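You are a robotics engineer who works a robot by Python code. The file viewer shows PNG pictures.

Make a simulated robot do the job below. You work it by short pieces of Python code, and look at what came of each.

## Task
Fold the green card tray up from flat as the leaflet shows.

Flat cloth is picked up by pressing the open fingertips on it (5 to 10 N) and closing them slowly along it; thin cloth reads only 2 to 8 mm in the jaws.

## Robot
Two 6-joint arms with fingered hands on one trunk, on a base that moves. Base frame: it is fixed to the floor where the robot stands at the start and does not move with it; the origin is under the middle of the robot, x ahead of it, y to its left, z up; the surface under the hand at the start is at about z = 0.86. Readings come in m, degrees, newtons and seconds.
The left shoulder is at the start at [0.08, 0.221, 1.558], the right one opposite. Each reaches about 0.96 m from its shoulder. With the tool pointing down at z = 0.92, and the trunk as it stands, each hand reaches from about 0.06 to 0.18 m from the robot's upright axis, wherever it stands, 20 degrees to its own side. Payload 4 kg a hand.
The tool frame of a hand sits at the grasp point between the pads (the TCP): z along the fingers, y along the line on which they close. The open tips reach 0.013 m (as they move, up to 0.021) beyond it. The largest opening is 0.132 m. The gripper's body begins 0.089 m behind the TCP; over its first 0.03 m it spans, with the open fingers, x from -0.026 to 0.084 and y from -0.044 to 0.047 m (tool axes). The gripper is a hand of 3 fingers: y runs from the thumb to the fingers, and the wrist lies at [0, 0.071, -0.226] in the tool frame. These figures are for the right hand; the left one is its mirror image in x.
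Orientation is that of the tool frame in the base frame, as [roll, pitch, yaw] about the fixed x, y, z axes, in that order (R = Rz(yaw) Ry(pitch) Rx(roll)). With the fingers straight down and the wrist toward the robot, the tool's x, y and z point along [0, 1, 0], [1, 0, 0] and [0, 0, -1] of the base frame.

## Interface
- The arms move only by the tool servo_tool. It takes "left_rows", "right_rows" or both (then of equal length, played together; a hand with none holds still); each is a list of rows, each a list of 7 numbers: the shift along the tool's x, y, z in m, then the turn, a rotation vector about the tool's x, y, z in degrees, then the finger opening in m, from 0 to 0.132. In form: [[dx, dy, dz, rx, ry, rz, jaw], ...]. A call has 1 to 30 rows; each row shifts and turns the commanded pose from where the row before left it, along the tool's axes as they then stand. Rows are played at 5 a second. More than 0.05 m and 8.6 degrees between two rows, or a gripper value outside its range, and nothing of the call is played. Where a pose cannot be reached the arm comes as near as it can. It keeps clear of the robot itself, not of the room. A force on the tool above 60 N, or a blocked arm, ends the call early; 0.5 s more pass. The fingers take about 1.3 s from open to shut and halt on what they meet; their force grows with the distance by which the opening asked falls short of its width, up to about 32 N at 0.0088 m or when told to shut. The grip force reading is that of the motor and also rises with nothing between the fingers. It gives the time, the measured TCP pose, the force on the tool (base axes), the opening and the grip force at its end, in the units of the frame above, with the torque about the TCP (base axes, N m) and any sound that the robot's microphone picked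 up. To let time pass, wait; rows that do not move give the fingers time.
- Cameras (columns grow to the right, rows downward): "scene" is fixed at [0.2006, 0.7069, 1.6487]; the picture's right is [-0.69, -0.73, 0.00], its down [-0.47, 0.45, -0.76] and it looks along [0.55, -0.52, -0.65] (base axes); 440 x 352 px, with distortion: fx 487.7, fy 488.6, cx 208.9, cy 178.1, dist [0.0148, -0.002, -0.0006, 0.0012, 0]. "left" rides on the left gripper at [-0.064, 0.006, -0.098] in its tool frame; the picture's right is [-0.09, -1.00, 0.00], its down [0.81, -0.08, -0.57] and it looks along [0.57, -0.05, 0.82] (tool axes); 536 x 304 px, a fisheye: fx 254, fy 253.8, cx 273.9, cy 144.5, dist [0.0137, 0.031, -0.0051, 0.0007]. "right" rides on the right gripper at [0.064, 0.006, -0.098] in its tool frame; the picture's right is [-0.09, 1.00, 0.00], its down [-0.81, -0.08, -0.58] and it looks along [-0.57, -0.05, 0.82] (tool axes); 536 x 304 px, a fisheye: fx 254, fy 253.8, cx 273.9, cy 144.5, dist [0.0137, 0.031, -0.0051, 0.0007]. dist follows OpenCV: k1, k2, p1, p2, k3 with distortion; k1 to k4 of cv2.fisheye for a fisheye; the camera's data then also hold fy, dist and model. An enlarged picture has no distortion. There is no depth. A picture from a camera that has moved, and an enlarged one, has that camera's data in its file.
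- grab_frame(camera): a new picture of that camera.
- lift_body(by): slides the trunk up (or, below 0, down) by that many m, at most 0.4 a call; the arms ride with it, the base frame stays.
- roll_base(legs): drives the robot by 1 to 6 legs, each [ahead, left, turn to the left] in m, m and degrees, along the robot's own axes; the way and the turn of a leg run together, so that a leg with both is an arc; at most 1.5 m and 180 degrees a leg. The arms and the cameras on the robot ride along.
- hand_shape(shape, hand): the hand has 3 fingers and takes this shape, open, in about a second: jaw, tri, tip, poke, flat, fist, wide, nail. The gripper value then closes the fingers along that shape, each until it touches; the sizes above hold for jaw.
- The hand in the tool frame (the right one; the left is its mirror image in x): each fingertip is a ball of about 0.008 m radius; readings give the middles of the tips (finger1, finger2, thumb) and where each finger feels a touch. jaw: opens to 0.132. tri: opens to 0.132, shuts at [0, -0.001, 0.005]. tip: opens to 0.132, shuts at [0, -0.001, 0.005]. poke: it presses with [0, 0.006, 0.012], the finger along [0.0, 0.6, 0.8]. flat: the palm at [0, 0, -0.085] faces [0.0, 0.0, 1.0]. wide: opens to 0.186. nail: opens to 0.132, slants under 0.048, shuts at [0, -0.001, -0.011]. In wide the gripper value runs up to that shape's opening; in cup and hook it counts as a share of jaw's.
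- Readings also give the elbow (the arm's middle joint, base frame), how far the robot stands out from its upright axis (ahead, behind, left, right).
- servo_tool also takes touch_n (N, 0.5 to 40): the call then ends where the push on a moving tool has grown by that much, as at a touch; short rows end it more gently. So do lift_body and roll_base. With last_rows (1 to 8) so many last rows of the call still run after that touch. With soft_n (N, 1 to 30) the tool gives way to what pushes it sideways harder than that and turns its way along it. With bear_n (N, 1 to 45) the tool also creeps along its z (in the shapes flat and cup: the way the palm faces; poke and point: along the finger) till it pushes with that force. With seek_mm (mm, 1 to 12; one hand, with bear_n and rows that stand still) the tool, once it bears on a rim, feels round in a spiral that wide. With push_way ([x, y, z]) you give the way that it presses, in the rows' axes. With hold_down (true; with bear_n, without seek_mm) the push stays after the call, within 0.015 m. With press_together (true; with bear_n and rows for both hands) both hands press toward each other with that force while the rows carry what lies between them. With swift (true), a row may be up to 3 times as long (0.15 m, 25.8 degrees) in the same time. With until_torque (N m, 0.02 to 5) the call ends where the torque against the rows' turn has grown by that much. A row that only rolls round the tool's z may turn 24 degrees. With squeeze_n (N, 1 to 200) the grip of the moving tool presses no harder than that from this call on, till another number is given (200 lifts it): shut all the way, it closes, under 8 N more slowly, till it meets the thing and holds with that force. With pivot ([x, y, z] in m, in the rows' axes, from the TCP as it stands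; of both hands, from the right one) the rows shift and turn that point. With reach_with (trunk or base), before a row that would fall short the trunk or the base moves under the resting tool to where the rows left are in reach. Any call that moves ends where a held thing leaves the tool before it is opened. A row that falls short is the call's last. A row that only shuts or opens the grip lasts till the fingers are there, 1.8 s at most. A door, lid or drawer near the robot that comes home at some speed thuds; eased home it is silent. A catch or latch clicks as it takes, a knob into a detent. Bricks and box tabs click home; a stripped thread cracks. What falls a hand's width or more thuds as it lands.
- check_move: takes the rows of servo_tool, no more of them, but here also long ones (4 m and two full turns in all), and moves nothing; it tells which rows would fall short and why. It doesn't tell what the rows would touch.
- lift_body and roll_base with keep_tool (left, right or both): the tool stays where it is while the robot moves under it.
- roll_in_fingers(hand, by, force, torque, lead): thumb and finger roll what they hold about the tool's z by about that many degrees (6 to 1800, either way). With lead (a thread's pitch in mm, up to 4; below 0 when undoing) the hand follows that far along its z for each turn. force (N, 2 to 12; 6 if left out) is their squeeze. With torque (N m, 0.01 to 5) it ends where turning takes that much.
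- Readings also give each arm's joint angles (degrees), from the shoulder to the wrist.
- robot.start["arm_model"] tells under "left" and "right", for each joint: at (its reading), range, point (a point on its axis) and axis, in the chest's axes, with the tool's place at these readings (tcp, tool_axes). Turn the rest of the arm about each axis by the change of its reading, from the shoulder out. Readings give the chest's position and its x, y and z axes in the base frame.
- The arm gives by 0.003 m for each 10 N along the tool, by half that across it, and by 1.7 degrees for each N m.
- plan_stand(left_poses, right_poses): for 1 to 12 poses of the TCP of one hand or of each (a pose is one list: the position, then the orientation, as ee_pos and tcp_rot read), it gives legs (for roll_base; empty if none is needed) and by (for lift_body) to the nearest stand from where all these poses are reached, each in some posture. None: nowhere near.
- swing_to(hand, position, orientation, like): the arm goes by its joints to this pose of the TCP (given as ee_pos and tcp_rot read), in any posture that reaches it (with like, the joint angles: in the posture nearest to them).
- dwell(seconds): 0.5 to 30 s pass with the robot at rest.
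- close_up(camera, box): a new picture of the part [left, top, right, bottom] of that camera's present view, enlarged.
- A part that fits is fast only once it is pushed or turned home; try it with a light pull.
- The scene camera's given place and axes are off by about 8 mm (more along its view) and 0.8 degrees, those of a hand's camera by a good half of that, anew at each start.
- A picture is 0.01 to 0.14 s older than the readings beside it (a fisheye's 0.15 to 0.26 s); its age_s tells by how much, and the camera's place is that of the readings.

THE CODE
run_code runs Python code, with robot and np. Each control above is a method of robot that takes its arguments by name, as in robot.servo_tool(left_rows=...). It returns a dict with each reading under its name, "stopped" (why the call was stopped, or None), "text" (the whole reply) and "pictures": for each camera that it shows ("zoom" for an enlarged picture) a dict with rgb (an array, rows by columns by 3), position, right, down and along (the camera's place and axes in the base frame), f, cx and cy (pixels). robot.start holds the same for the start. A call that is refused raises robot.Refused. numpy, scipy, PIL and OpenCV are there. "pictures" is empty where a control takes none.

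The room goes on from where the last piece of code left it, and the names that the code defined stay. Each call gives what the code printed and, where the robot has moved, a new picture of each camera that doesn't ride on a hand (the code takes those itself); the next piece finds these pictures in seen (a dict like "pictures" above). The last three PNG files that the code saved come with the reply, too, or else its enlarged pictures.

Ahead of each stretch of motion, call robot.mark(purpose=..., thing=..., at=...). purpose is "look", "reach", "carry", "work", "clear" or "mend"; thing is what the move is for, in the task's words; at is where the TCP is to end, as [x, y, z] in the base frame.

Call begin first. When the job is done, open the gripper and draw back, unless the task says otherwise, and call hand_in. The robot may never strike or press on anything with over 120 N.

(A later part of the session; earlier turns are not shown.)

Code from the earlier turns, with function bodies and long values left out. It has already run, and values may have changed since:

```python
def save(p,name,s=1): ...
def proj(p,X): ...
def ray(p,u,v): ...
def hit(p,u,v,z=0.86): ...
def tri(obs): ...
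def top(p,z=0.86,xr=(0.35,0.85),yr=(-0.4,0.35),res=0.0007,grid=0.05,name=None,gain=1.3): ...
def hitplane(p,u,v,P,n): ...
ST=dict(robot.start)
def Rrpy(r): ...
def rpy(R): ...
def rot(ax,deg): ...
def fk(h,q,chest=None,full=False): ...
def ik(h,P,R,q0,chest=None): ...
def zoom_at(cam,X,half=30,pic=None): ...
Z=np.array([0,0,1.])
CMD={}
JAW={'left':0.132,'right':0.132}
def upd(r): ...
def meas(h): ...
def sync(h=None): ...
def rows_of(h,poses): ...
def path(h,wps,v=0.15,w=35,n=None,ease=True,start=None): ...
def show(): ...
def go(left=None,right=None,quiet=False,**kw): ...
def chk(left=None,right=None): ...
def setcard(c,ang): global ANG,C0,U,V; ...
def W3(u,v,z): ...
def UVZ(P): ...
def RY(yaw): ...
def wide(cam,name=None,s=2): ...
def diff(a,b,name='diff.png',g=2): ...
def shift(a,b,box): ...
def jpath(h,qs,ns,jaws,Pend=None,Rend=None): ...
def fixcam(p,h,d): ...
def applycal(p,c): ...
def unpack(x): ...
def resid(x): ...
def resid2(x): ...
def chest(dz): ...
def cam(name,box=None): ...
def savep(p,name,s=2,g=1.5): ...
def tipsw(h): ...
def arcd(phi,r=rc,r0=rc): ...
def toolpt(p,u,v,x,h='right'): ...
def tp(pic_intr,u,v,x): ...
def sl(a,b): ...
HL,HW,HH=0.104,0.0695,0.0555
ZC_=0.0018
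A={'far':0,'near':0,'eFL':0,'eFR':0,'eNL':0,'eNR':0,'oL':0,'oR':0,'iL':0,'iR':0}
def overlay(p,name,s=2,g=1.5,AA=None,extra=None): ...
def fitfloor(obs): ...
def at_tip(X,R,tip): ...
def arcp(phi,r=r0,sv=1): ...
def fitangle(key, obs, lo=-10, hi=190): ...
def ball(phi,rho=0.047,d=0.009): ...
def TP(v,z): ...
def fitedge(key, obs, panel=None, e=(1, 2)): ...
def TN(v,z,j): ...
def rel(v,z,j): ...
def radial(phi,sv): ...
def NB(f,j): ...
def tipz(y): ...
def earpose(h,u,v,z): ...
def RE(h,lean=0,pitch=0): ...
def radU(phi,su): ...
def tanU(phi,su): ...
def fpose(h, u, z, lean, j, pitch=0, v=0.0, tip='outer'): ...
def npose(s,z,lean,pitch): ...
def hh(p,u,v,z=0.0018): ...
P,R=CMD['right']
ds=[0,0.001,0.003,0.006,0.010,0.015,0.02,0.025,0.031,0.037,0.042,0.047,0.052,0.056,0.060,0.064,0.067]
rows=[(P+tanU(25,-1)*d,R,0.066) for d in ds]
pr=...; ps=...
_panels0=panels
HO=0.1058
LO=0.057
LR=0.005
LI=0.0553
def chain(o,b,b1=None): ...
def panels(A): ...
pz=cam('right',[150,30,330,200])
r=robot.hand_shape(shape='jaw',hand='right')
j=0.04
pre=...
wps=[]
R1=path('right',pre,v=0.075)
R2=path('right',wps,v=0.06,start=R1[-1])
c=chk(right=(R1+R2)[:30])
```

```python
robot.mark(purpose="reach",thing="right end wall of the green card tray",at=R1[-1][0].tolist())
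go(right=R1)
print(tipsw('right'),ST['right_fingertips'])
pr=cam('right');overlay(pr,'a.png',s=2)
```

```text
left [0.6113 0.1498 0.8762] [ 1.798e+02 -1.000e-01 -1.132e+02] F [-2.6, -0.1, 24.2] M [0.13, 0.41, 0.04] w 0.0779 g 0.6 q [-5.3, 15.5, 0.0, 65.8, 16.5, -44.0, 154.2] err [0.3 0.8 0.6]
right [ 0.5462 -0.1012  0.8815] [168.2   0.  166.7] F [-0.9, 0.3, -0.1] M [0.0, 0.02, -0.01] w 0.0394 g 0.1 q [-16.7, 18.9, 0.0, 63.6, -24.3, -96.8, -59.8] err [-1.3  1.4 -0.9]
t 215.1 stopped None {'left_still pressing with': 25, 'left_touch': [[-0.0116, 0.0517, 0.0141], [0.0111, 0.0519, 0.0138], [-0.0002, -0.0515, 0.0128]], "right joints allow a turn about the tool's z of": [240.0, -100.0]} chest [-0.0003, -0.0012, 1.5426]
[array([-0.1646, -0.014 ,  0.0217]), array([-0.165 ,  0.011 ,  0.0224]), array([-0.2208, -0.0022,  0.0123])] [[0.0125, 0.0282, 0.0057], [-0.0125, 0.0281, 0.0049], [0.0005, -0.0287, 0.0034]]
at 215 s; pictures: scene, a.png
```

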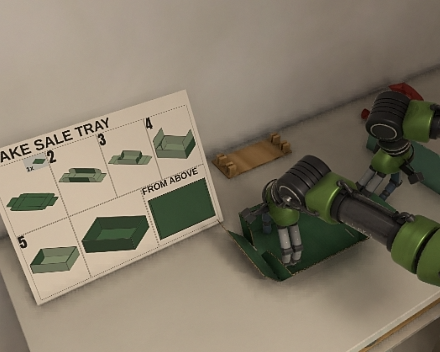

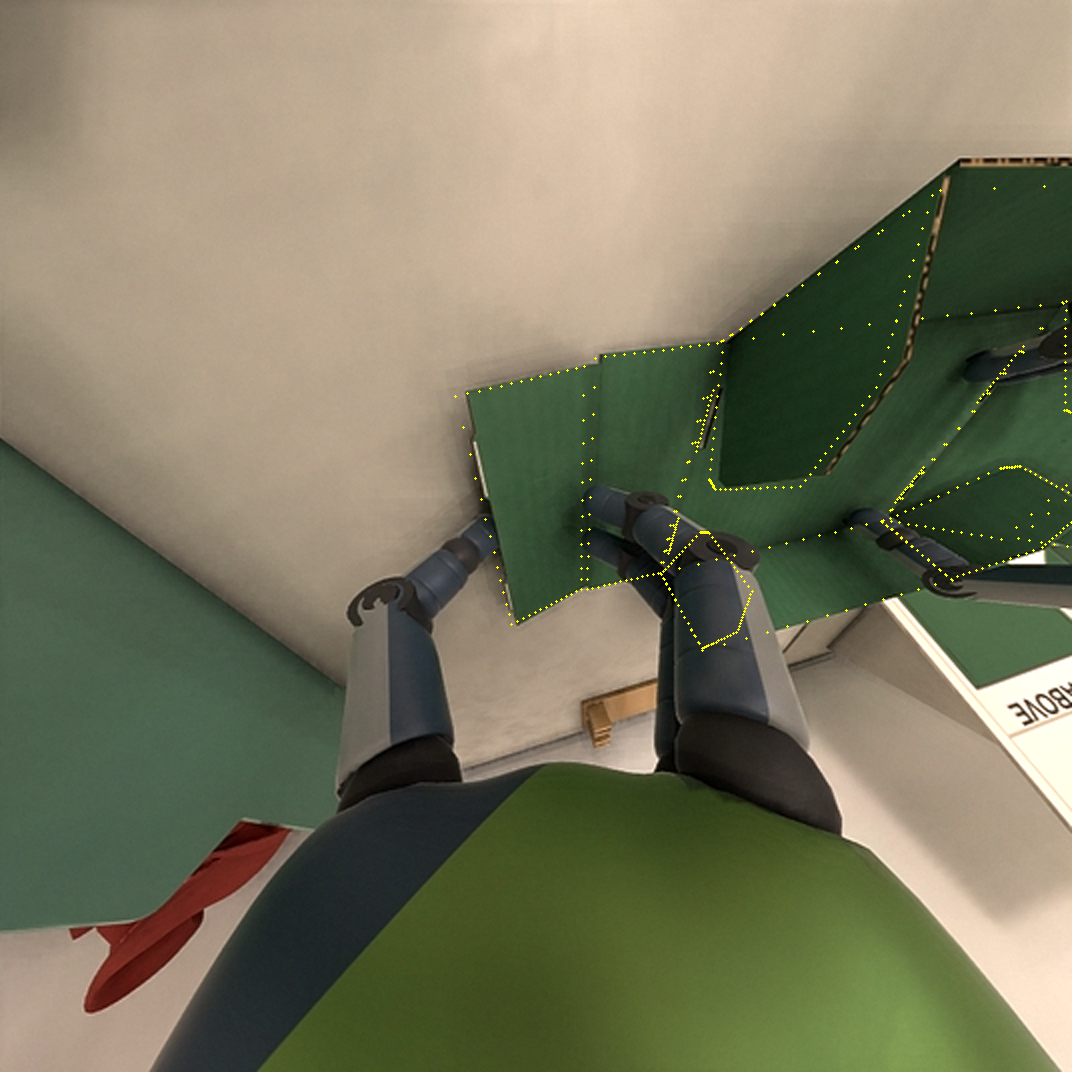

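```python
robot.mark(purpose="work",thing="right end wall of the green card tray",at=R2[-1][0].tolist())
go(right=R2)
print(tipsw('right'),ST['right_fingertips'])
A.update(oR=95,iR=38,eFR=95,eNR=95)
ps=cam('scene',[260,130,420,258]);pl=cam('left');pr=cam('right')
overlay(ps,'a.png',s=2);overlay(pl,'b.png',s=2);overlay(pr,'c.png',s=2)
```

```text
left [0.6113 0.1498 0.8762] [ 1.798e+02 -1.000e-01 -1.132e+02] F [-2.2, -0.4, 24.5] M [0.19, 0.45, -0.03] w 0.0779 g 0.8 q [-5.4, 15.5, 0.0, 65.7, 16.5, -44.0, 154.2] err [0.3 0.8 0.6]
right [0.5751 0.034  0.9661] [165.3  10.9 166.4] F [-0.9, -1.1, 1.1] M [-0.07, 0.01, -0.01] w 0.0391 g 0.1 q [-31.3, 24.3, 0.0, 69.1, -25.7, -103.6, -46.5] err [-2.   0.4 -1.1]
t 218.9 stopped None {'left_still pressing with': 25, 'left_touch': [[-0.012, 0.0515, 0.0139], [0.011, 0.0523, 0.0127], [-0.0013, -0.0519, 0.0134]], 'right_touch': [None, None, [0.0035, -0.0289, 0.0142]], "right joints allow a turn about the tool's z of": [220.0, -120.0]} chest [-0.0004, -0.0009, 1.5426]
[array([-0.0264, -0.0166,  0.1053]), array([-0.0269,  0.0078,  0.1108]), array([-0.0821, -0.0029,  0.0956])] [[0.0125, 0.0282, 0.0057], [-0.0125, 0.0281, 0.0049], [0.0005, -0.0287, 0.0034]]
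at 219 s; pictures: scene, a.png, b.png, c.png
```

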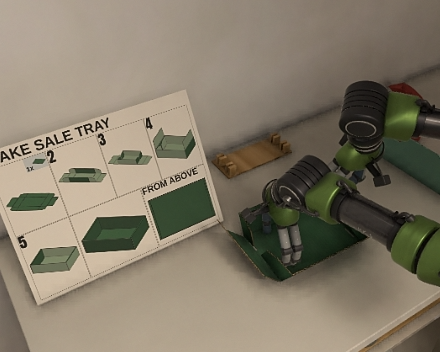

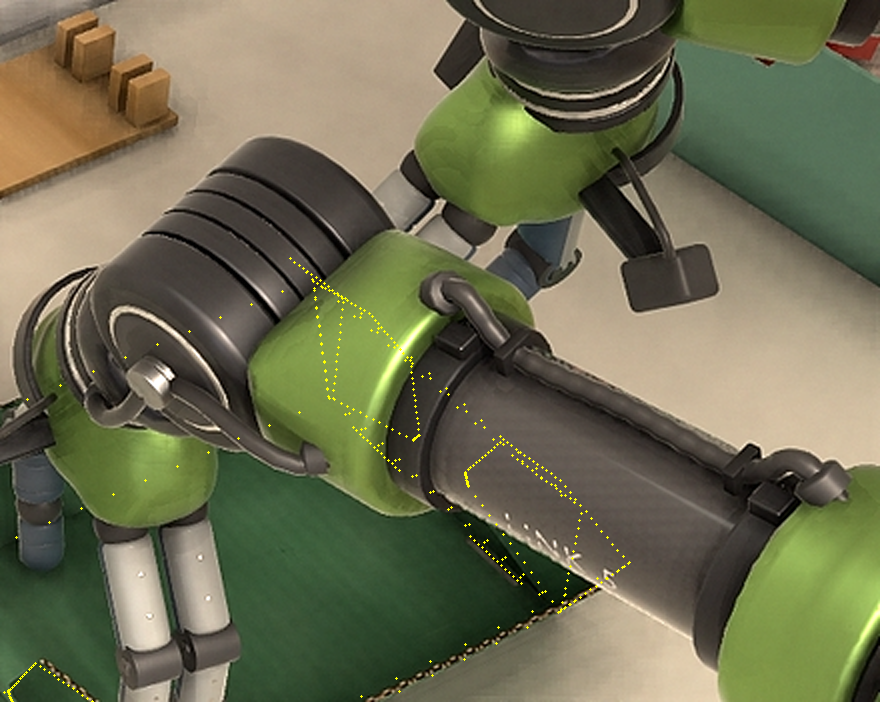

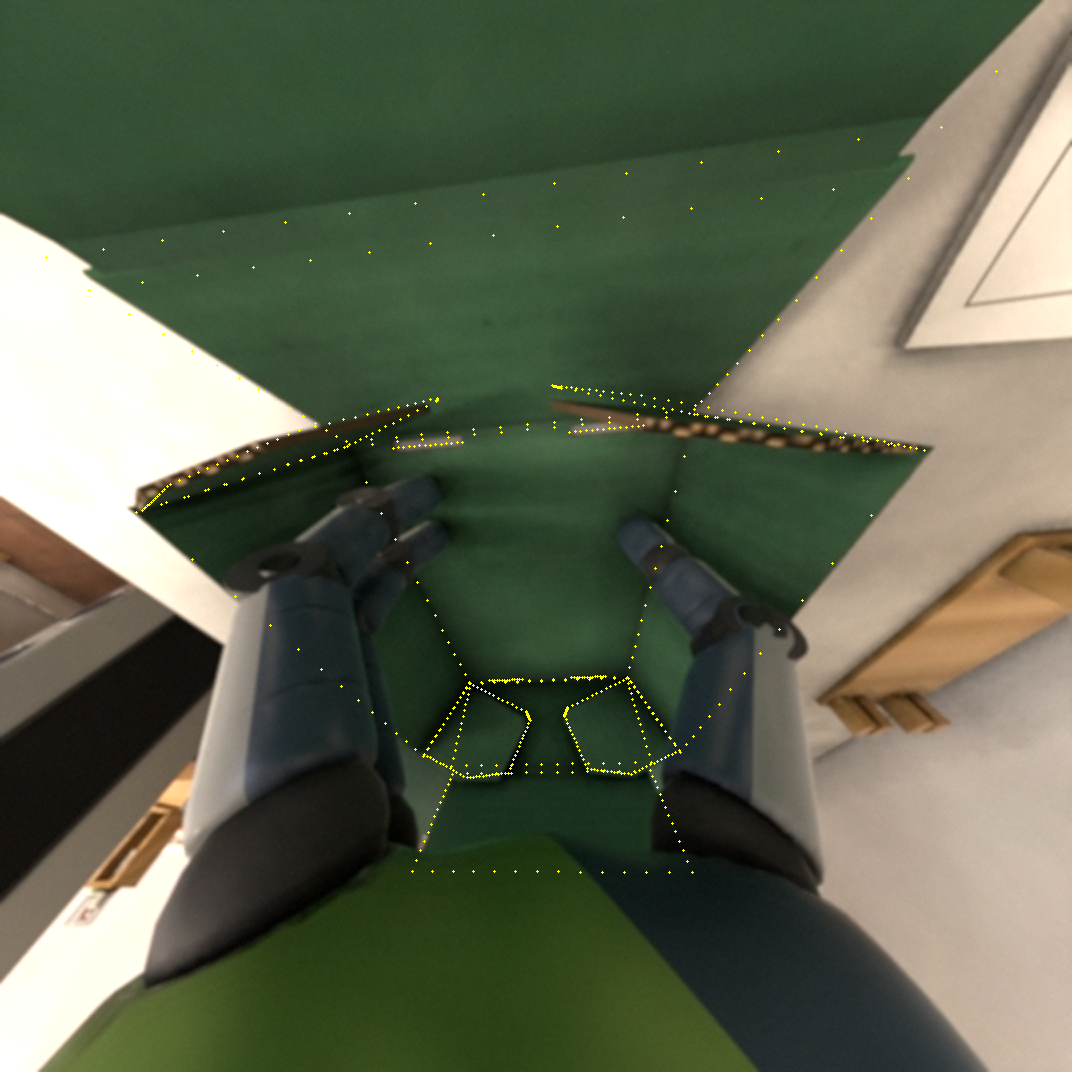

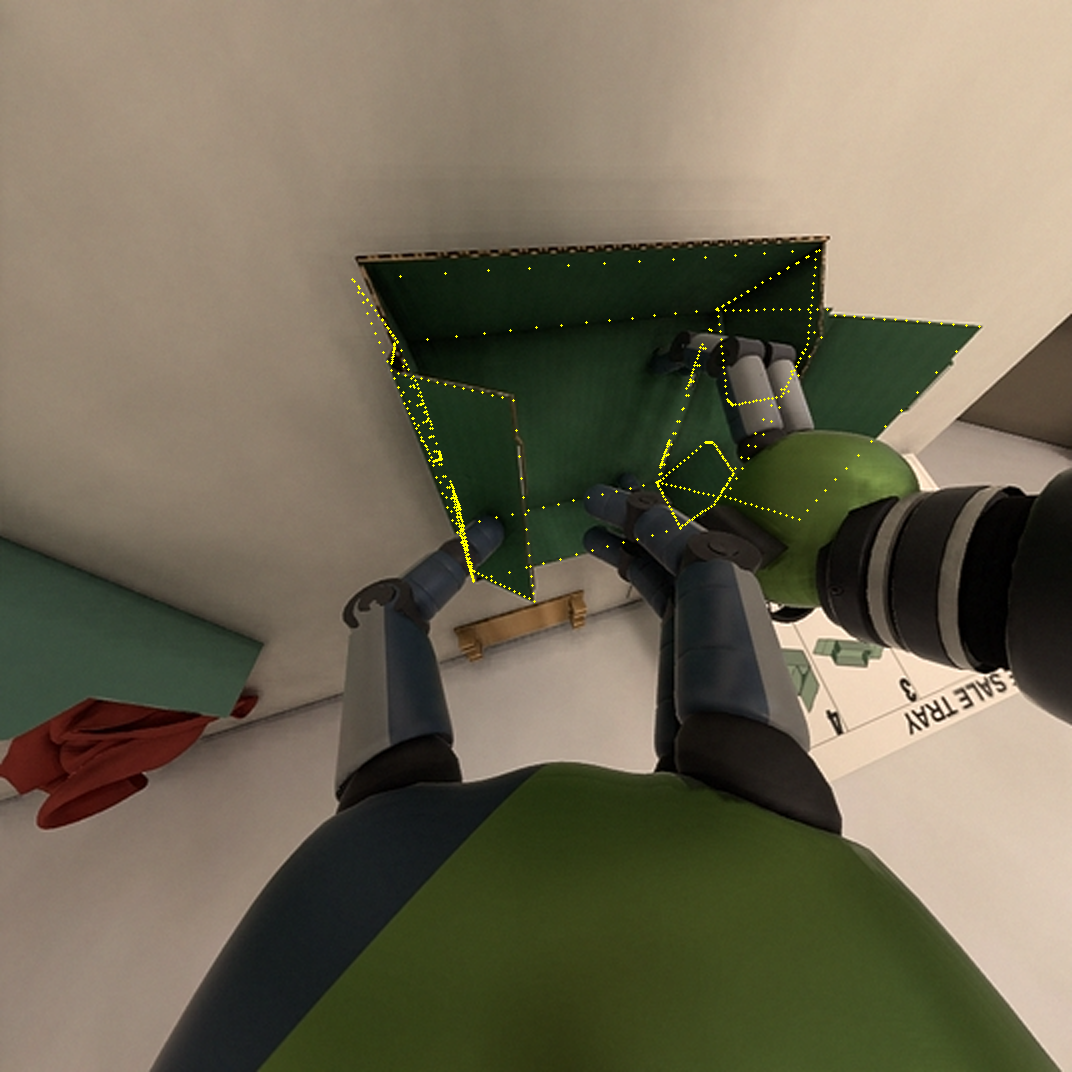

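```python
A.update(near=61,far=66)
fitedge('near',[(pr,500,249,2),(pr,700,241,2)]);fitedge('far',[(pl,850,530,2)])
sync('right');P0,R0=CMD['right']
def wpose(h,u,vf,zf,pitch,j=0.186,yaw=180):
    # fingers' ball (near side) at (u,vf,zf)
    R=rot(U,-pitch)@RY(yaw);y=j/2+0.008
    return (at_tip(W3(u,vf,zf),R,[0,y,tipz(y)]),R,j)
Ph,Rh,_=wpose('right',-0.058,-0.106,0.095,9)
Rp=path('right',[(P0+Z*0.033-U*0.015,R0,0.04),(W3(-0.068,0,0.135),rot(U,-10)@rot(V,7)@RY(135),0.07),(Ph,Rh,0.132)],v=0.12,w=38)
c=chk(right=Rp);print(len(Rp),UVZ(Ph))
if 'every row' in c['text']:
    robot.mark(purpose="reach",thing="long walls of the green card tray",at=Ph.tolist())
    go(right=Rp,quiet=True)
    r=robot.hand_shape(shape='wide',hand='right');upd(r);JAW['right']=0.186;show()
    print(tipsw('right'))
    A.update(oR=48,iR=20,eFR=82,eNR=82)
    ps=cam('scene');pr=cam('right')
    overlay(ps,'a.png',s=2);overlay(pr,'c.png',s=2)
```

```text
near 59.1 [-0.3  0.3]
far 72.3 [0.]
every row is in reach
right fingertips at the last pose, as now bent (base frame): [[0.547, 0.027, 0.949], [0.552, 0.05, 0.949], [0.604, 0.026, 0.959]]
16 [-0.058      -0.00420983  0.09795993]
left [0.6114 0.1498 0.8762] [ 1.798e+02 -1.000e-01 -1.132e+02] F [-1.6, -0.2, 24.8] M [0.17, 0.41, -0.01] w 0.0779 g 1.2 q [-5.3, 15.6, 0.0, 65.7, 16.5, -44.0, 154.2] err [0.4 0.8 0.6]
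right [0.5766 0.0326 0.9588] [-170.8    0.3 -102.9] F [0.0, -0.2, -0.1] M [0.01, -0.01, -0.02] w 0.1831 g 0.0 q [-35.1, 15.6, 0.0, 77.3, -39.6, -61.8, -122.5] err [2.1 1.3 0.8]
t 223.4 stopped None {'left_still pressing with': 25, 'left_touch': [[-0.0122, 0.0517, 0.0141], [0.0105, 0.0523, 0.0136], [-0.0008, -0.0521, 0.0133]]} chest [-0.0007, -0.0009, 1.5426]
[array([-0.0687, -0.1051,  0.0942]), array([-0.0445, -0.1048,  0.0941]), array([-0.0564,  0.0942,  0.1265])]
at 223 s; pictures: scene, a.png, c.png
```

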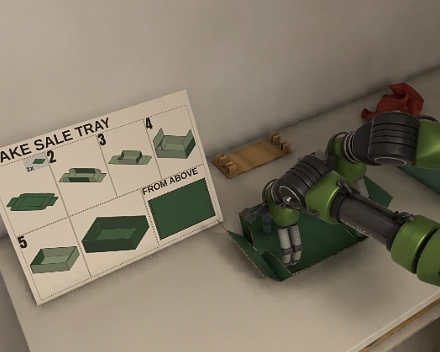

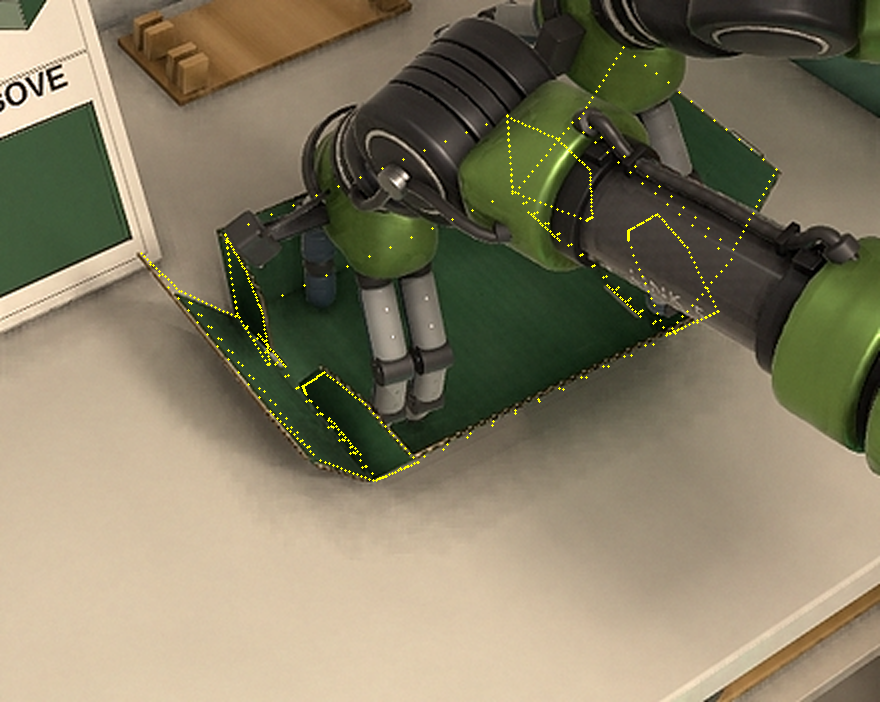

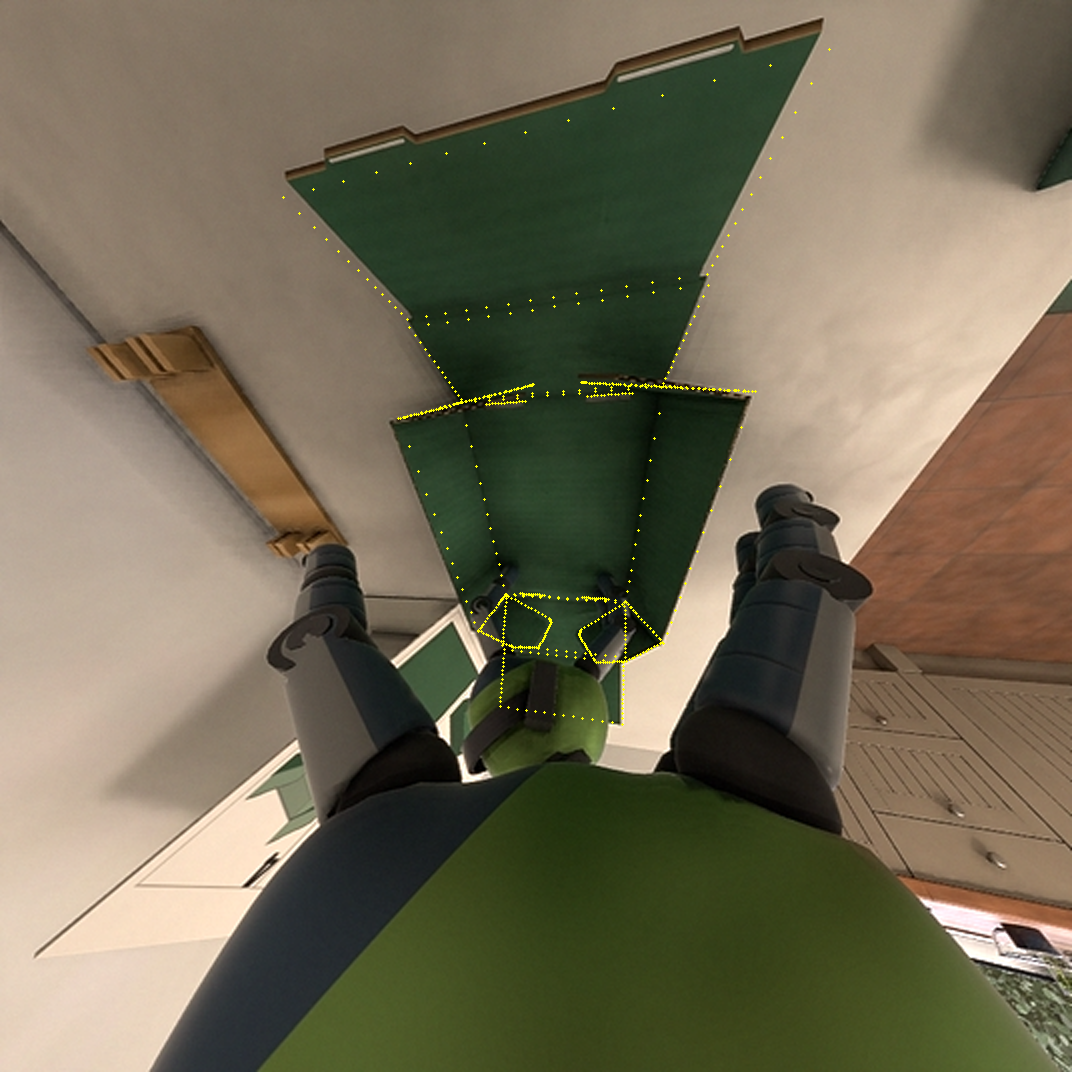

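```python
fitangle('far',[(pr,392,422,2,'far',2)]);fitangle('near',[(pr,748,397,2,'near',2)])
fitangle('iR',[(pr,288,179,2,'iR',1),(pr,821,25,2,'iR',2)])
for k,sv in(('far',1),('near',-1)):
    a=np.radians(A[k]);print(k,sv*(HW+HH*np.cos(a)+0.0018*np.sin(a)),ZC_+HH*np.sin(a))
print(ST['right_fingertips'])
```

```text
far 66.3 [ 0.2 -3.7]
near 63.8 [-0.7 -4.6]
iR 16.8 [-7.3  3.4 12.2  0.4]
far 0.09346812908907867 0.05261400206269448
near -0.09558344544127892 0.05161542198214084
[[0.012, 0.1021, -0.0119], [-0.0122, 0.1017, -0.0116], [0.0004, -0.0998, -0.0119]]
at 223 s; pictures: none, as the robot has not moved
```

```python
for dz in(0,-0.03,-0.06):
  for pi in(10,15,20):
    out=[]
    for (s,z,le) in[(0.10,0.115,10),(0.095,0.075,12),(0.04,0.088,12),(-0.01,0.09,12),(-0.043,0.069,12),(-0.046,0.034,8),(-0.014,0.02,0)]:
        P,R,j=fpose('left',HO+s,z,le,0.04,pi,tip='inner')
        q,e=ik('left',P,R,[5,25,0,70,39,-100,80],chest(dz));out.append('%d/%d e%.0f'%(q[3],q[5],e))
    print(dz,pi,out)
```

```text
0 10 ['39/-102 e0', '12/-90 e3', '43/-99 e0', '53/-98 e0', '52/-94 e0', '47/-88 e0', '48/-84 e0']
0 15 ['46/-102 e0', '25/-94 e0', '48/-98 e0', '57/-97 e0', '56/-93 e0', '52/-86 e0', '54/-83 e0']
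0 20 ['50/-101 e0', '33/-95 e0', '52/-97 e0', '61/-95 e0', '60/-91 e0', '56/-85 e0', '58/-80 e0']
-0.03 10 ['48/-106 e0', '32/-100 e0', '51/-103 e0', '60/-102 e0', '59/-98 e0', '56/-92 e0', '57/-89 e0']
-0.03 15 ['53/-106 e0', '40/-100 e0', '56/-102 e0', '64/-100 e0', '63/-96 e0', '60/-90 e0', '62/-87 e0']
-0.03 20 ['57/-105 e0', '45/-100 e0', '60/-101 e0', '67/-99 e0', '67/-94 e0', '64/-88 e0', '65/-85 e0']
-0.06 10 ['55/-110 e0', '43/-105 e0', '58/-107 e0', '66/-105 e0', '66/-101 e0', '63/-96 e0', '64/-93 e0']
-0.06 15 ['59/-109 e0', '49/-105 e0', '62/-105 e0', '70/-103 e0', '69/-99 e0', '67/-94 e0', '68/-91 e0']
-0.06 20 ['63/-108 e0', '53/-104 e0', '66/-104 e0', '73/-102 e0', '73/-98 e0', '70/-92 e0', '72/-89 e0']
at 223 s; pictures: none, as the robot has not moved
```

```python
sync('right')
def wpose2(u,vf,zf,pitch):
    R=rot(U,-pitch)@RY(180);return (at_tip(W3(u,vf,zf),R,[0,0.102,-0.0118]),R,0.186)
Rp=path('right',[wpose2(-0.058,-0.107,0.065,8),wpose2(-0.058,-0.103,0.052,4),wpose2(-0.058,-0.1015,0.052,0)],v=0.07,w=15)
c=chk(right=Rp)
if 'every row' in c['text']:
    robot.mark(purpose="reach",thing="long walls of the green card tray",at=Rp[-1][0].tolist())
    go(right=Rp);print(tipsw('right'))
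    pr=cam('right');overlay(pr,'c.png',s=2)
```

```text
every row is in reach
right fingertips at the last pose, as now bent (base frame): [[0.476, 0.042, 0.912], [0.481, 0.065, 0.912], [0.675, 0.007, 0.912]]
left [0.6114 0.1499 0.8762] [ 1.798e+02 -1.000e-01 -1.132e+02] F [-2.4, -0.4, 24.3] M [0.21, 0.48, -0.01] w 0.0779 g 0.0 q [-5.4, 15.6, 0.0, 65.7, 16.5, -44.0, 154.2] err [0.4 0.9 0.6]
right [0.5785 0.0299 0.9006] [ 179.9    0.  -103.2] F [-0.4, 0.3, 1.4] M [0.03, 0.07, 0.01] w 0.1861 g 0.1 q [-31.8, 21.2, 0.0, 61.7, -32.8, -57.0, -123.1] err [-0.6 -0.3  0.4]
t 225.5 stopped None {'left_still pressing with': 25, 'left_touch': [[-0.0119, 0.052, 0.0141], [0.0112, 0.0521, 0.0139], [-0.0013, -0.0522, 0.0128]], 'right_touch': [[0.0118, 0.0961, -0.011], [-0.0123, 0.0963, -0.0106], None], "right joints allow a turn about the tool's z of": [70.0, -30.0]} chest [-0.0007, -0.0009, 1.5426]
[array([-0.07  , -0.1027,  0.0537]), array([-0.0471, -0.1033,  0.0534]), array([-0.0585,  0.1039,  0.0559])]
at 225 s; pictures: scene, c.png
```

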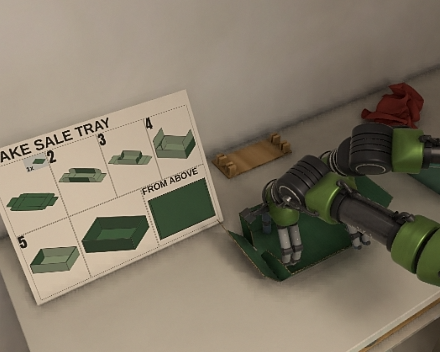

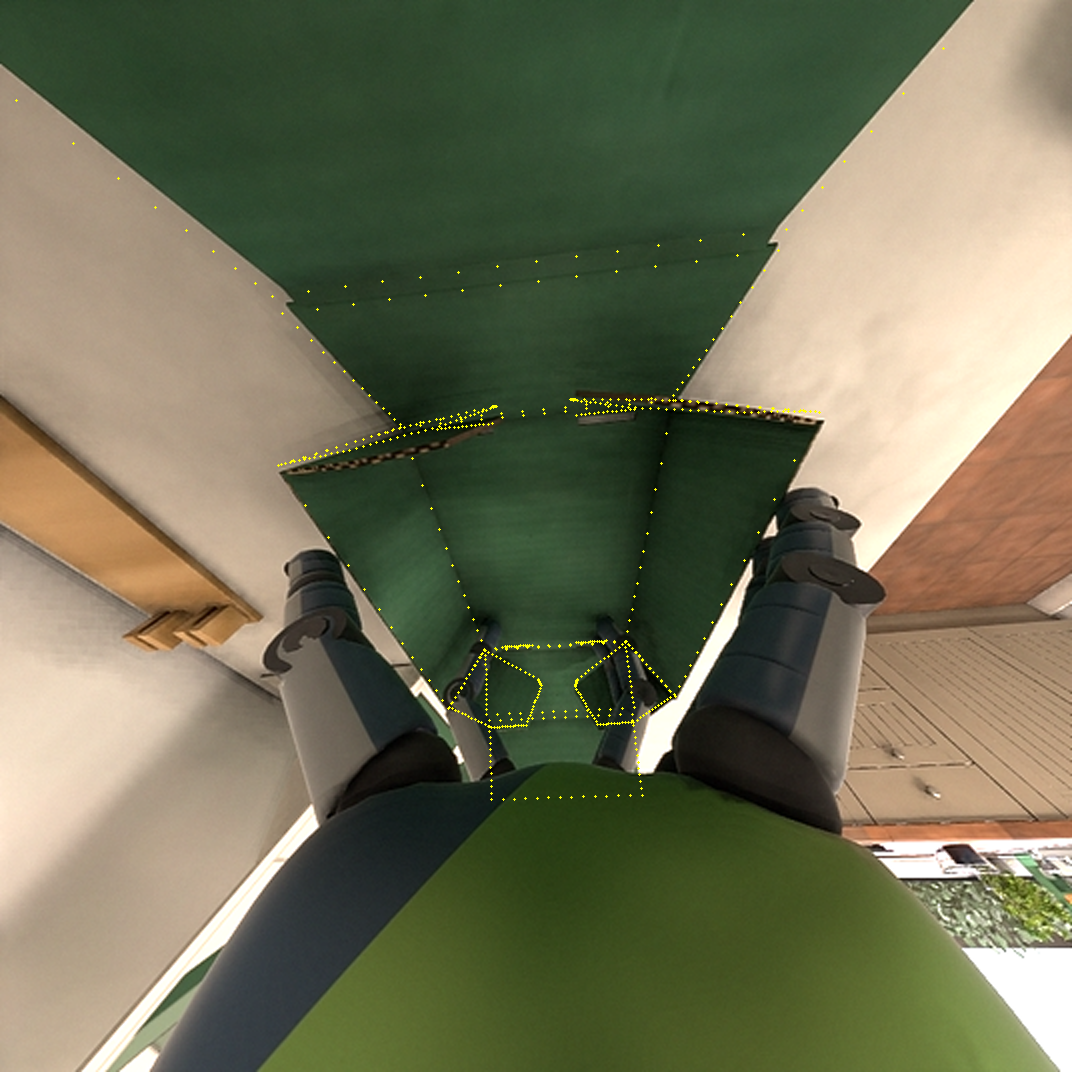

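```python
sync()
P,R=CMD['right'];R=RY(180)
Rp=[(W3(-0.058,0.0,z),R,j) for z,j in[(0.0405,0.178),(0.0435,0.168),(0.046,0.158),(0.048,0.148),(0.048,0.138),(0.047,0.13)]]
PL,RL=CMD['left']
PhL,RhL,_=fpose('left',HO+0.095,0.132,10,0.04,15,tip='inner')
Lp=[(PL,RL,0.08)]*2+path('left',[(PL+Z*0.075,RL,0.08),(W3(0.105,0,0.135),rot(U,-5)@RY(150),0.09),(PhL,RhL,0.132)],v=0.14,w=38)
c=chk(left=Lp,right=Rp);print(len(Lp))
if 'every row' in c['text']:
    robot.mark(purpose="reach",thing="left inner wall of the green card tray",at=PhL.tolist())
    go(left=Lp,right=Rp,squeeze_n=8)
    print(tipsw('left'),tipsw('right'))
    A.update(far=88,near=88)
    ps=cam('scene');pl=cam('left');pr=cam('right')
    overlay(ps,'a.png',s=2);overlay(pl,'b.png',s=2);overlay(pr,'c.png',s=2)
```

```text
every row is in reach
left fingertips at the last pose, as now bent (base frame): [[0.666, 0.355, 0.968], [0.643, 0.36, 0.961], [0.628, 0.266, 0.982]]
right fingertips at the last pose, as now bent (base frame): [[0.475, 0.042, 0.919], [0.48, 0.065, 0.919], [0.679, 0.007, 0.921]]
18
left [0.6398 0.3123 0.9782] [-169.5   15.2  167.2] F [-0.5, 0.3, 0.3] M [0.05, 0.03, 0.01] w 0.1319 g 0.0 q [21.7, 31.7, 0.0, 54.3, 49.1, -104.8, 53.1] err [ -4.6   1.5 -12.7]
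right [0.5801 0.0318 0.907 ] [-179.9    0.  -103.2] F [-2.4, -0.7, 5.1] M [-0.02, -0.01, 0.02] w 0.1423 g 7.4 q [-32.1, 20.7, 0.0, 63.9, -32.5, -58.3, -123.8] err [1.5 1.5 0. ]
t 229.7 stopped None {'right_touch': [[0.0118, 0.0689, -0.0113], [-0.0113, 0.0681, -0.0106], [0.0005, -0.0672, -0.0109]], "left joints allow a turn about the tool's z of": [40.0, -110.0], "right joints allow a turn about the tool's z of": [70.0, -30.0]} chest [0.0027, 0.0023, 1.5416]
[array([0.3019, 0.0115, 0.1039]), array([ 0.3026, -0.011 ,  0.0978]), array([ 0.156 , -0.0067,  0.128 ])] [array([-0.0682, -0.0767,  0.0441]), array([-0.0439, -0.0763,  0.0439]), array([-0.0567,  0.0783,  0.0448])]
at 230 s; pictures: scene, a.png, b.png, c.png
```

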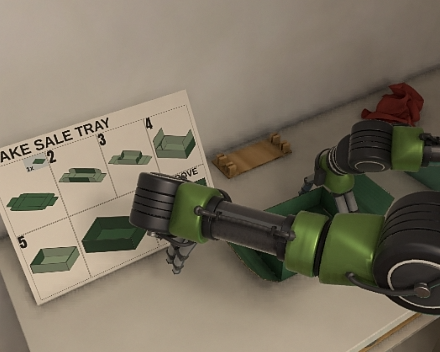

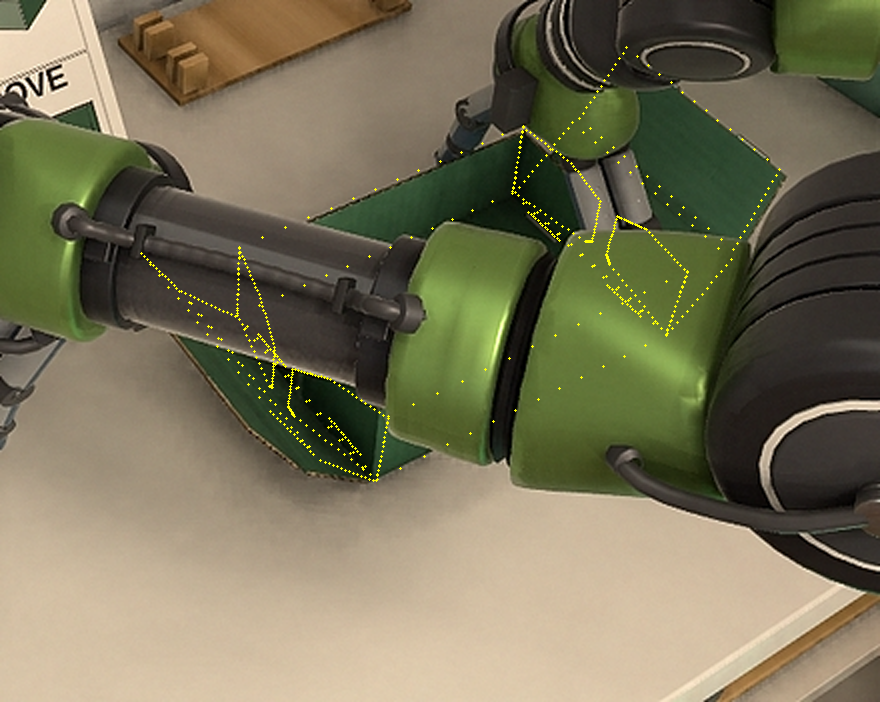

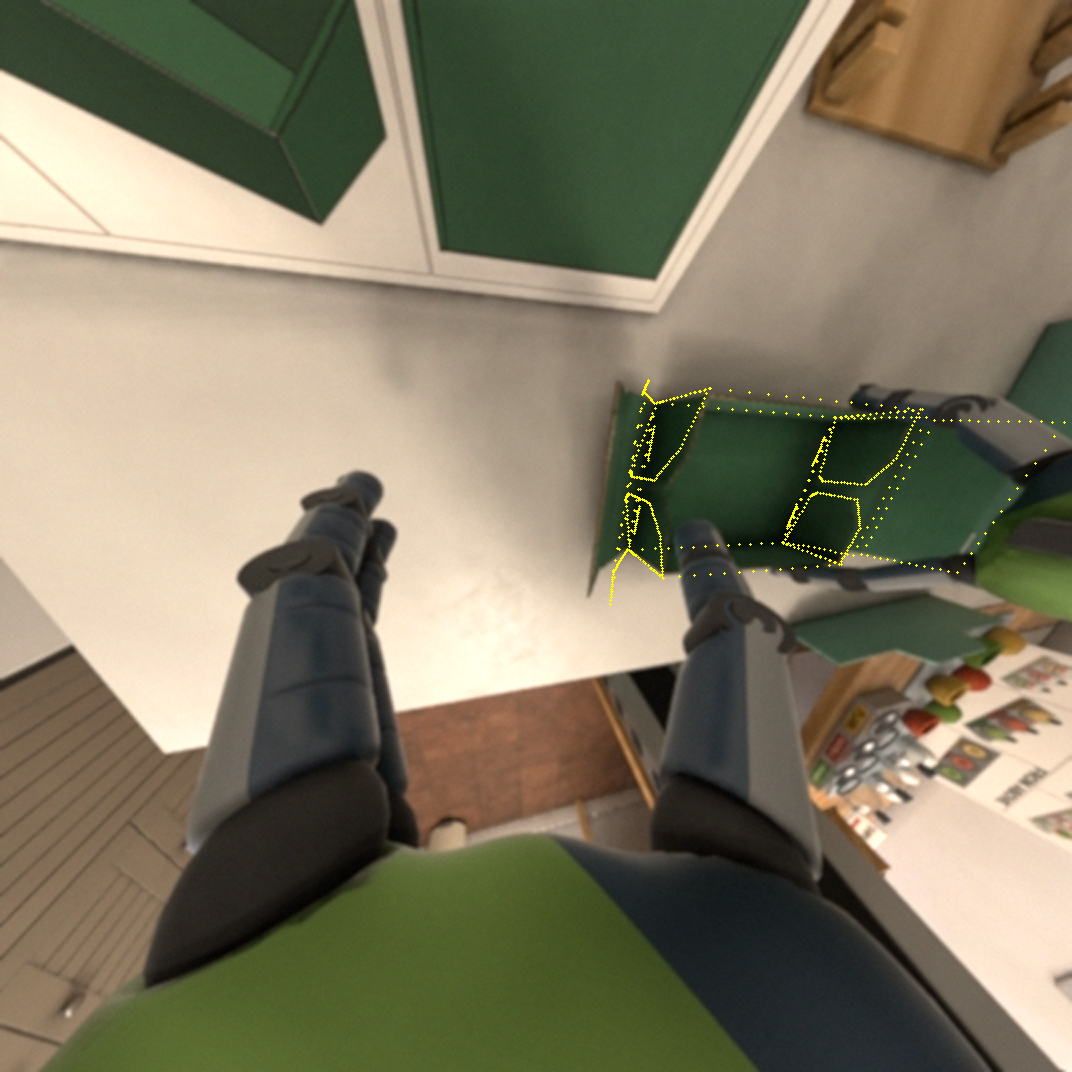

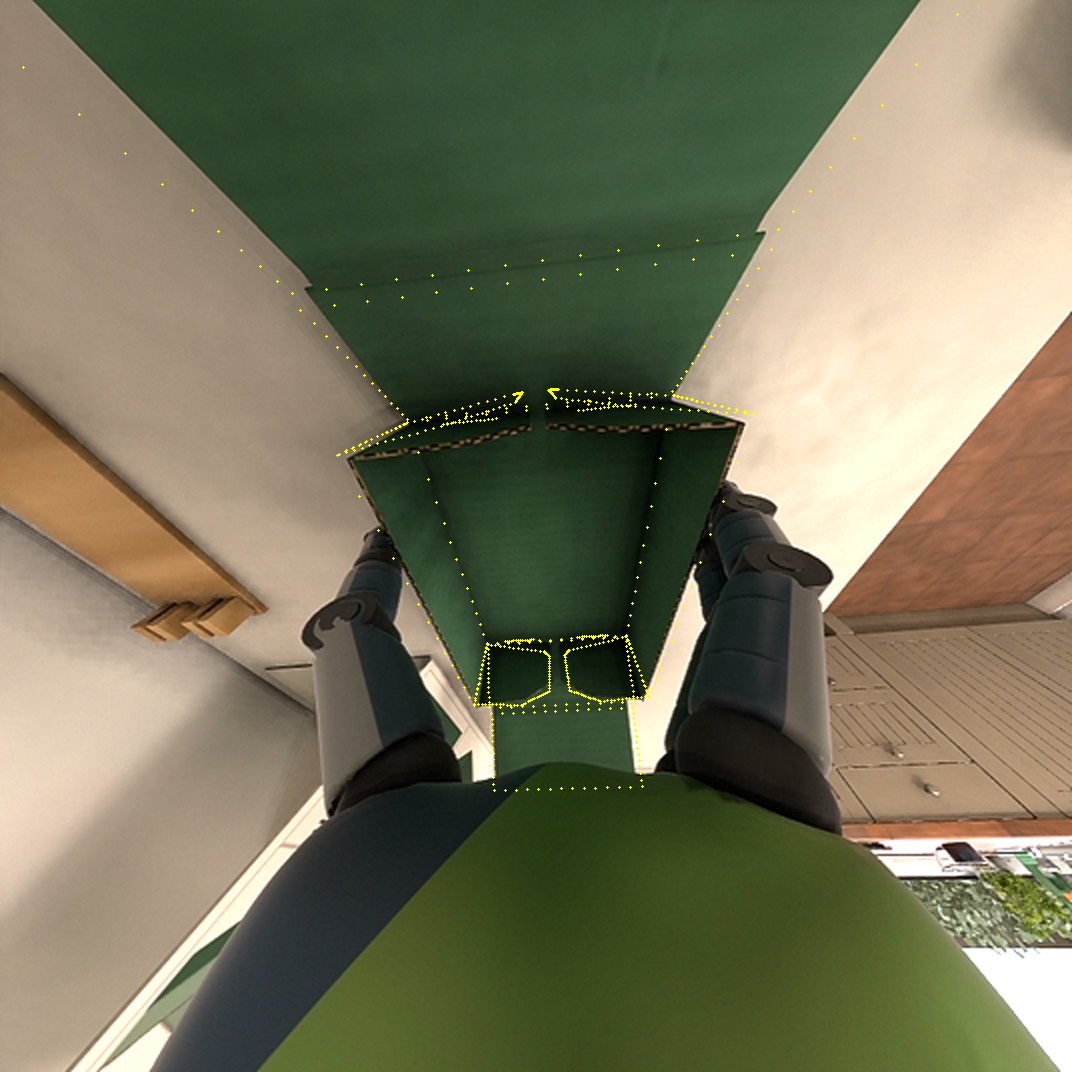

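```python
r=robot.hand_shape(shape='jaw',hand='left');upd(r);JAW['left']=0.132;sync()
pz=cam('right',[205,185,360,290]);overlay(pz,'a.png',s=2,g=2.0)
pz2=cam('left',[290,20,440,190]);overlay(pz2,'b.png',s=2,g=2.0)
ps=cam('scene',[210,225,310,305]);overlay(ps,'c.png',s=2,g=2.0)
```

```text
at 231 s; pictures: scene, a.png, b.png, c.png
```

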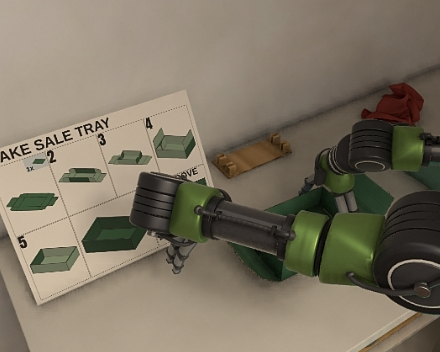

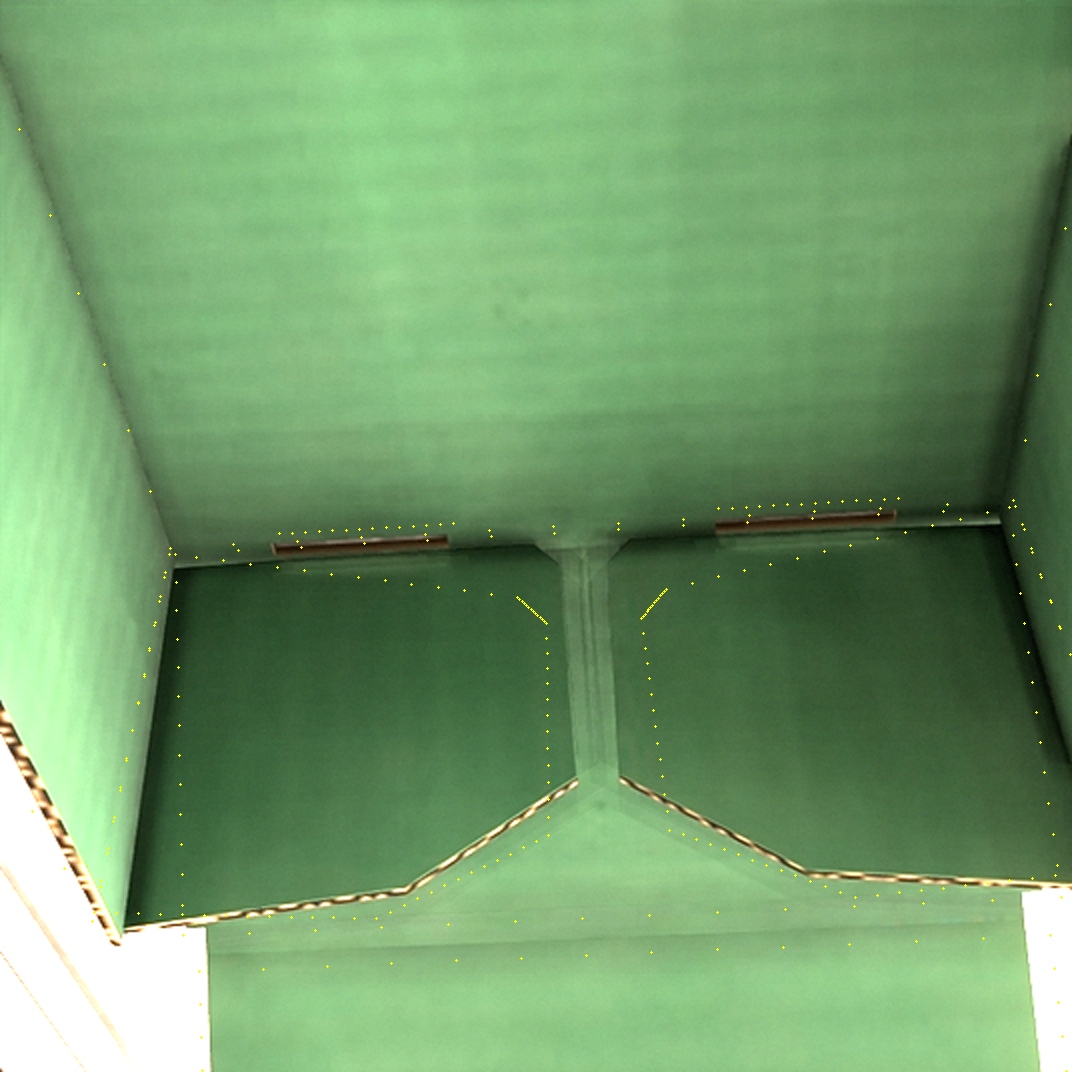

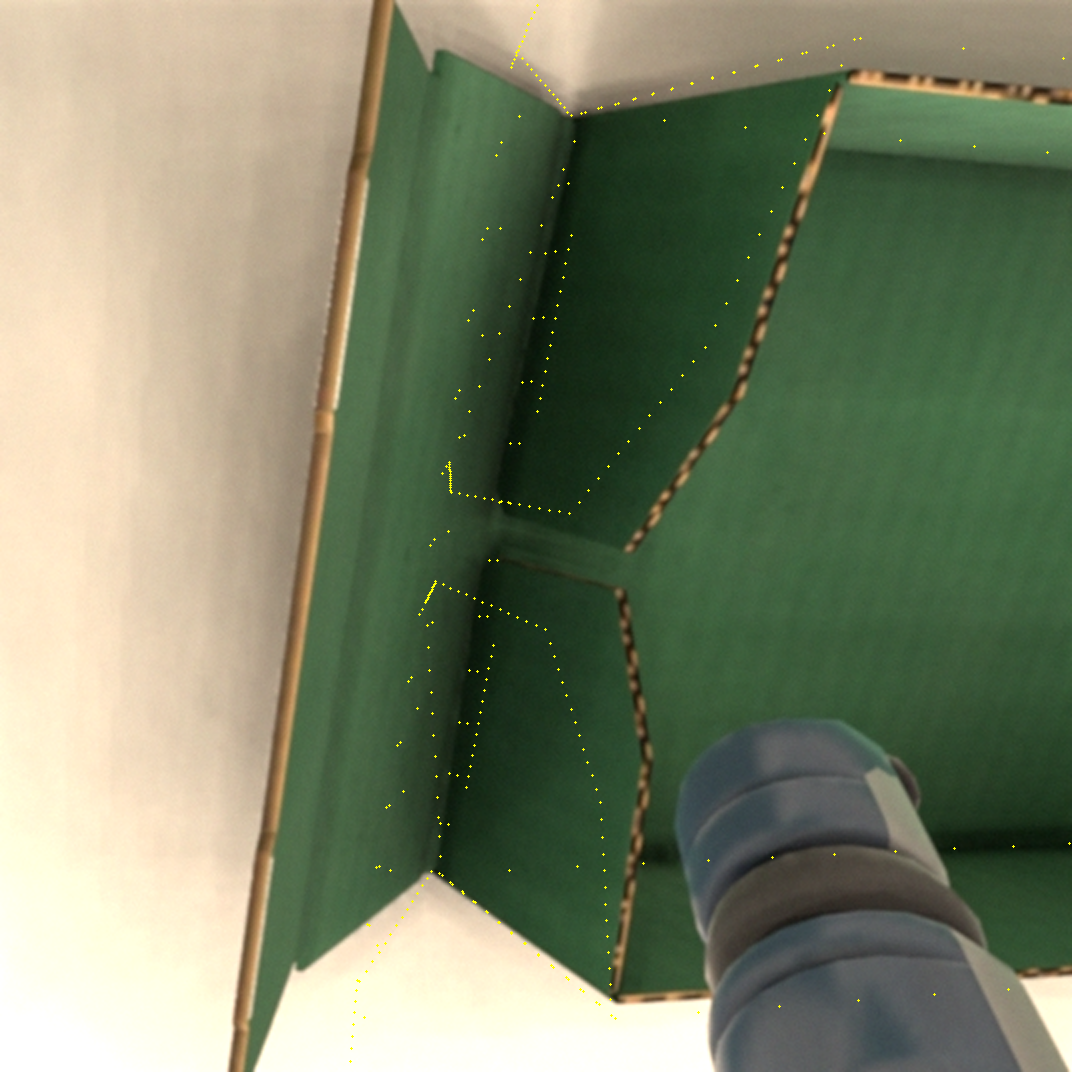

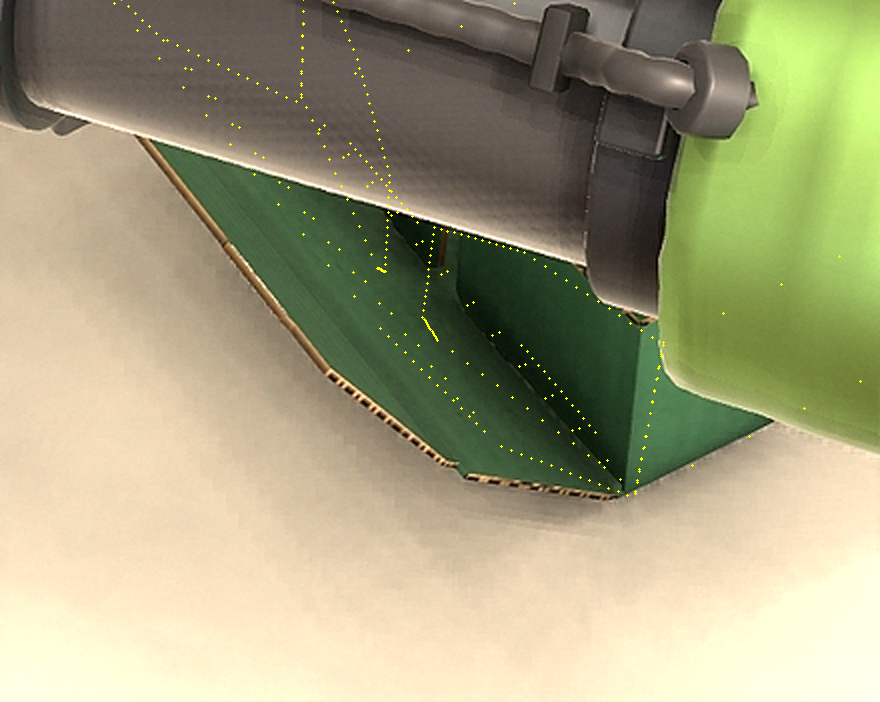

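```python
A.update(far=92,near=92,eFL=90,eNL=90,eFR=90,eNR=90,oL=38)
fitangle('far',[(pz2,846,85,2,'far',1)]);fitangle('near',[(pz2,616,993,2,'near',1)])
fitangle('oL',[(pz2,440,50,2,'oL',1),(pz2,298,970,2,'oL',2),(ps,466,474,2,'oL',2)])
fitangle('iL',[(ps,330,371,2,'iL',2)])
print(chain(A['oL'],A['iL']))
pr=cam('right');A2=dict(A)
fitangle('far',[(pr,352,460,2,'far',2)]);fitangle('near',[(pr,738,423,2,'near',2)])
show();print(tipsw('left'))
```

```text
far 93.6 [1.7 0.5]
near 92.6 [5. 1.]
oL 37.9 [-0.8  6.9  4.9 -6.7  6.5  5.8]
iL 18.5 [5.8 6.1]
(array([0.    , 0.0018]), array([0.04498553, 0.03680431]), array([0.04838773, 0.04046833]), array([0.0790251 , 0.08650573]))
far 93.3 [-0.9 -8.4]
near 92.6 [-0.8 -9.1]
left [0.6399 0.3121 0.9784] [-169.5   15.2  167.2] F [-0.3, -0.3, -0.4] M [-0.01, 0.04, 0.02] w 0.1319 g 0.1 q [21.7, 31.8, 0.0, 54.2, 49.0, -104.7, 53.2] err [0. 0. 0.]
right [0.5797 0.0331 0.9076] [-179.9    0.  -103.2] F [-1.6, -0.3, 5.4] M [0.04, 0.0, 0.0] w 0.1365 g 8.4 q [-32.1, 20.7, 0.0, 63.9, -32.5, -58.3, -123.9] err [0. 0. 0.]
t 230.6 stopped None {'right_touch': [[0.0125, 0.0686, -0.0102], [-0.0121, 0.0694, -0.0105], [-0.0005, -0.0671, -0.0098]]} chest [0.0039, 0.0015, 1.5408]
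[array([0.3017, 0.0117, 0.1041]), array([ 0.3024, -0.0109,  0.098 ]), array([ 0.1558, -0.0065,  0.1282])]
at 231 s; pictures: 399_zoom.png
```

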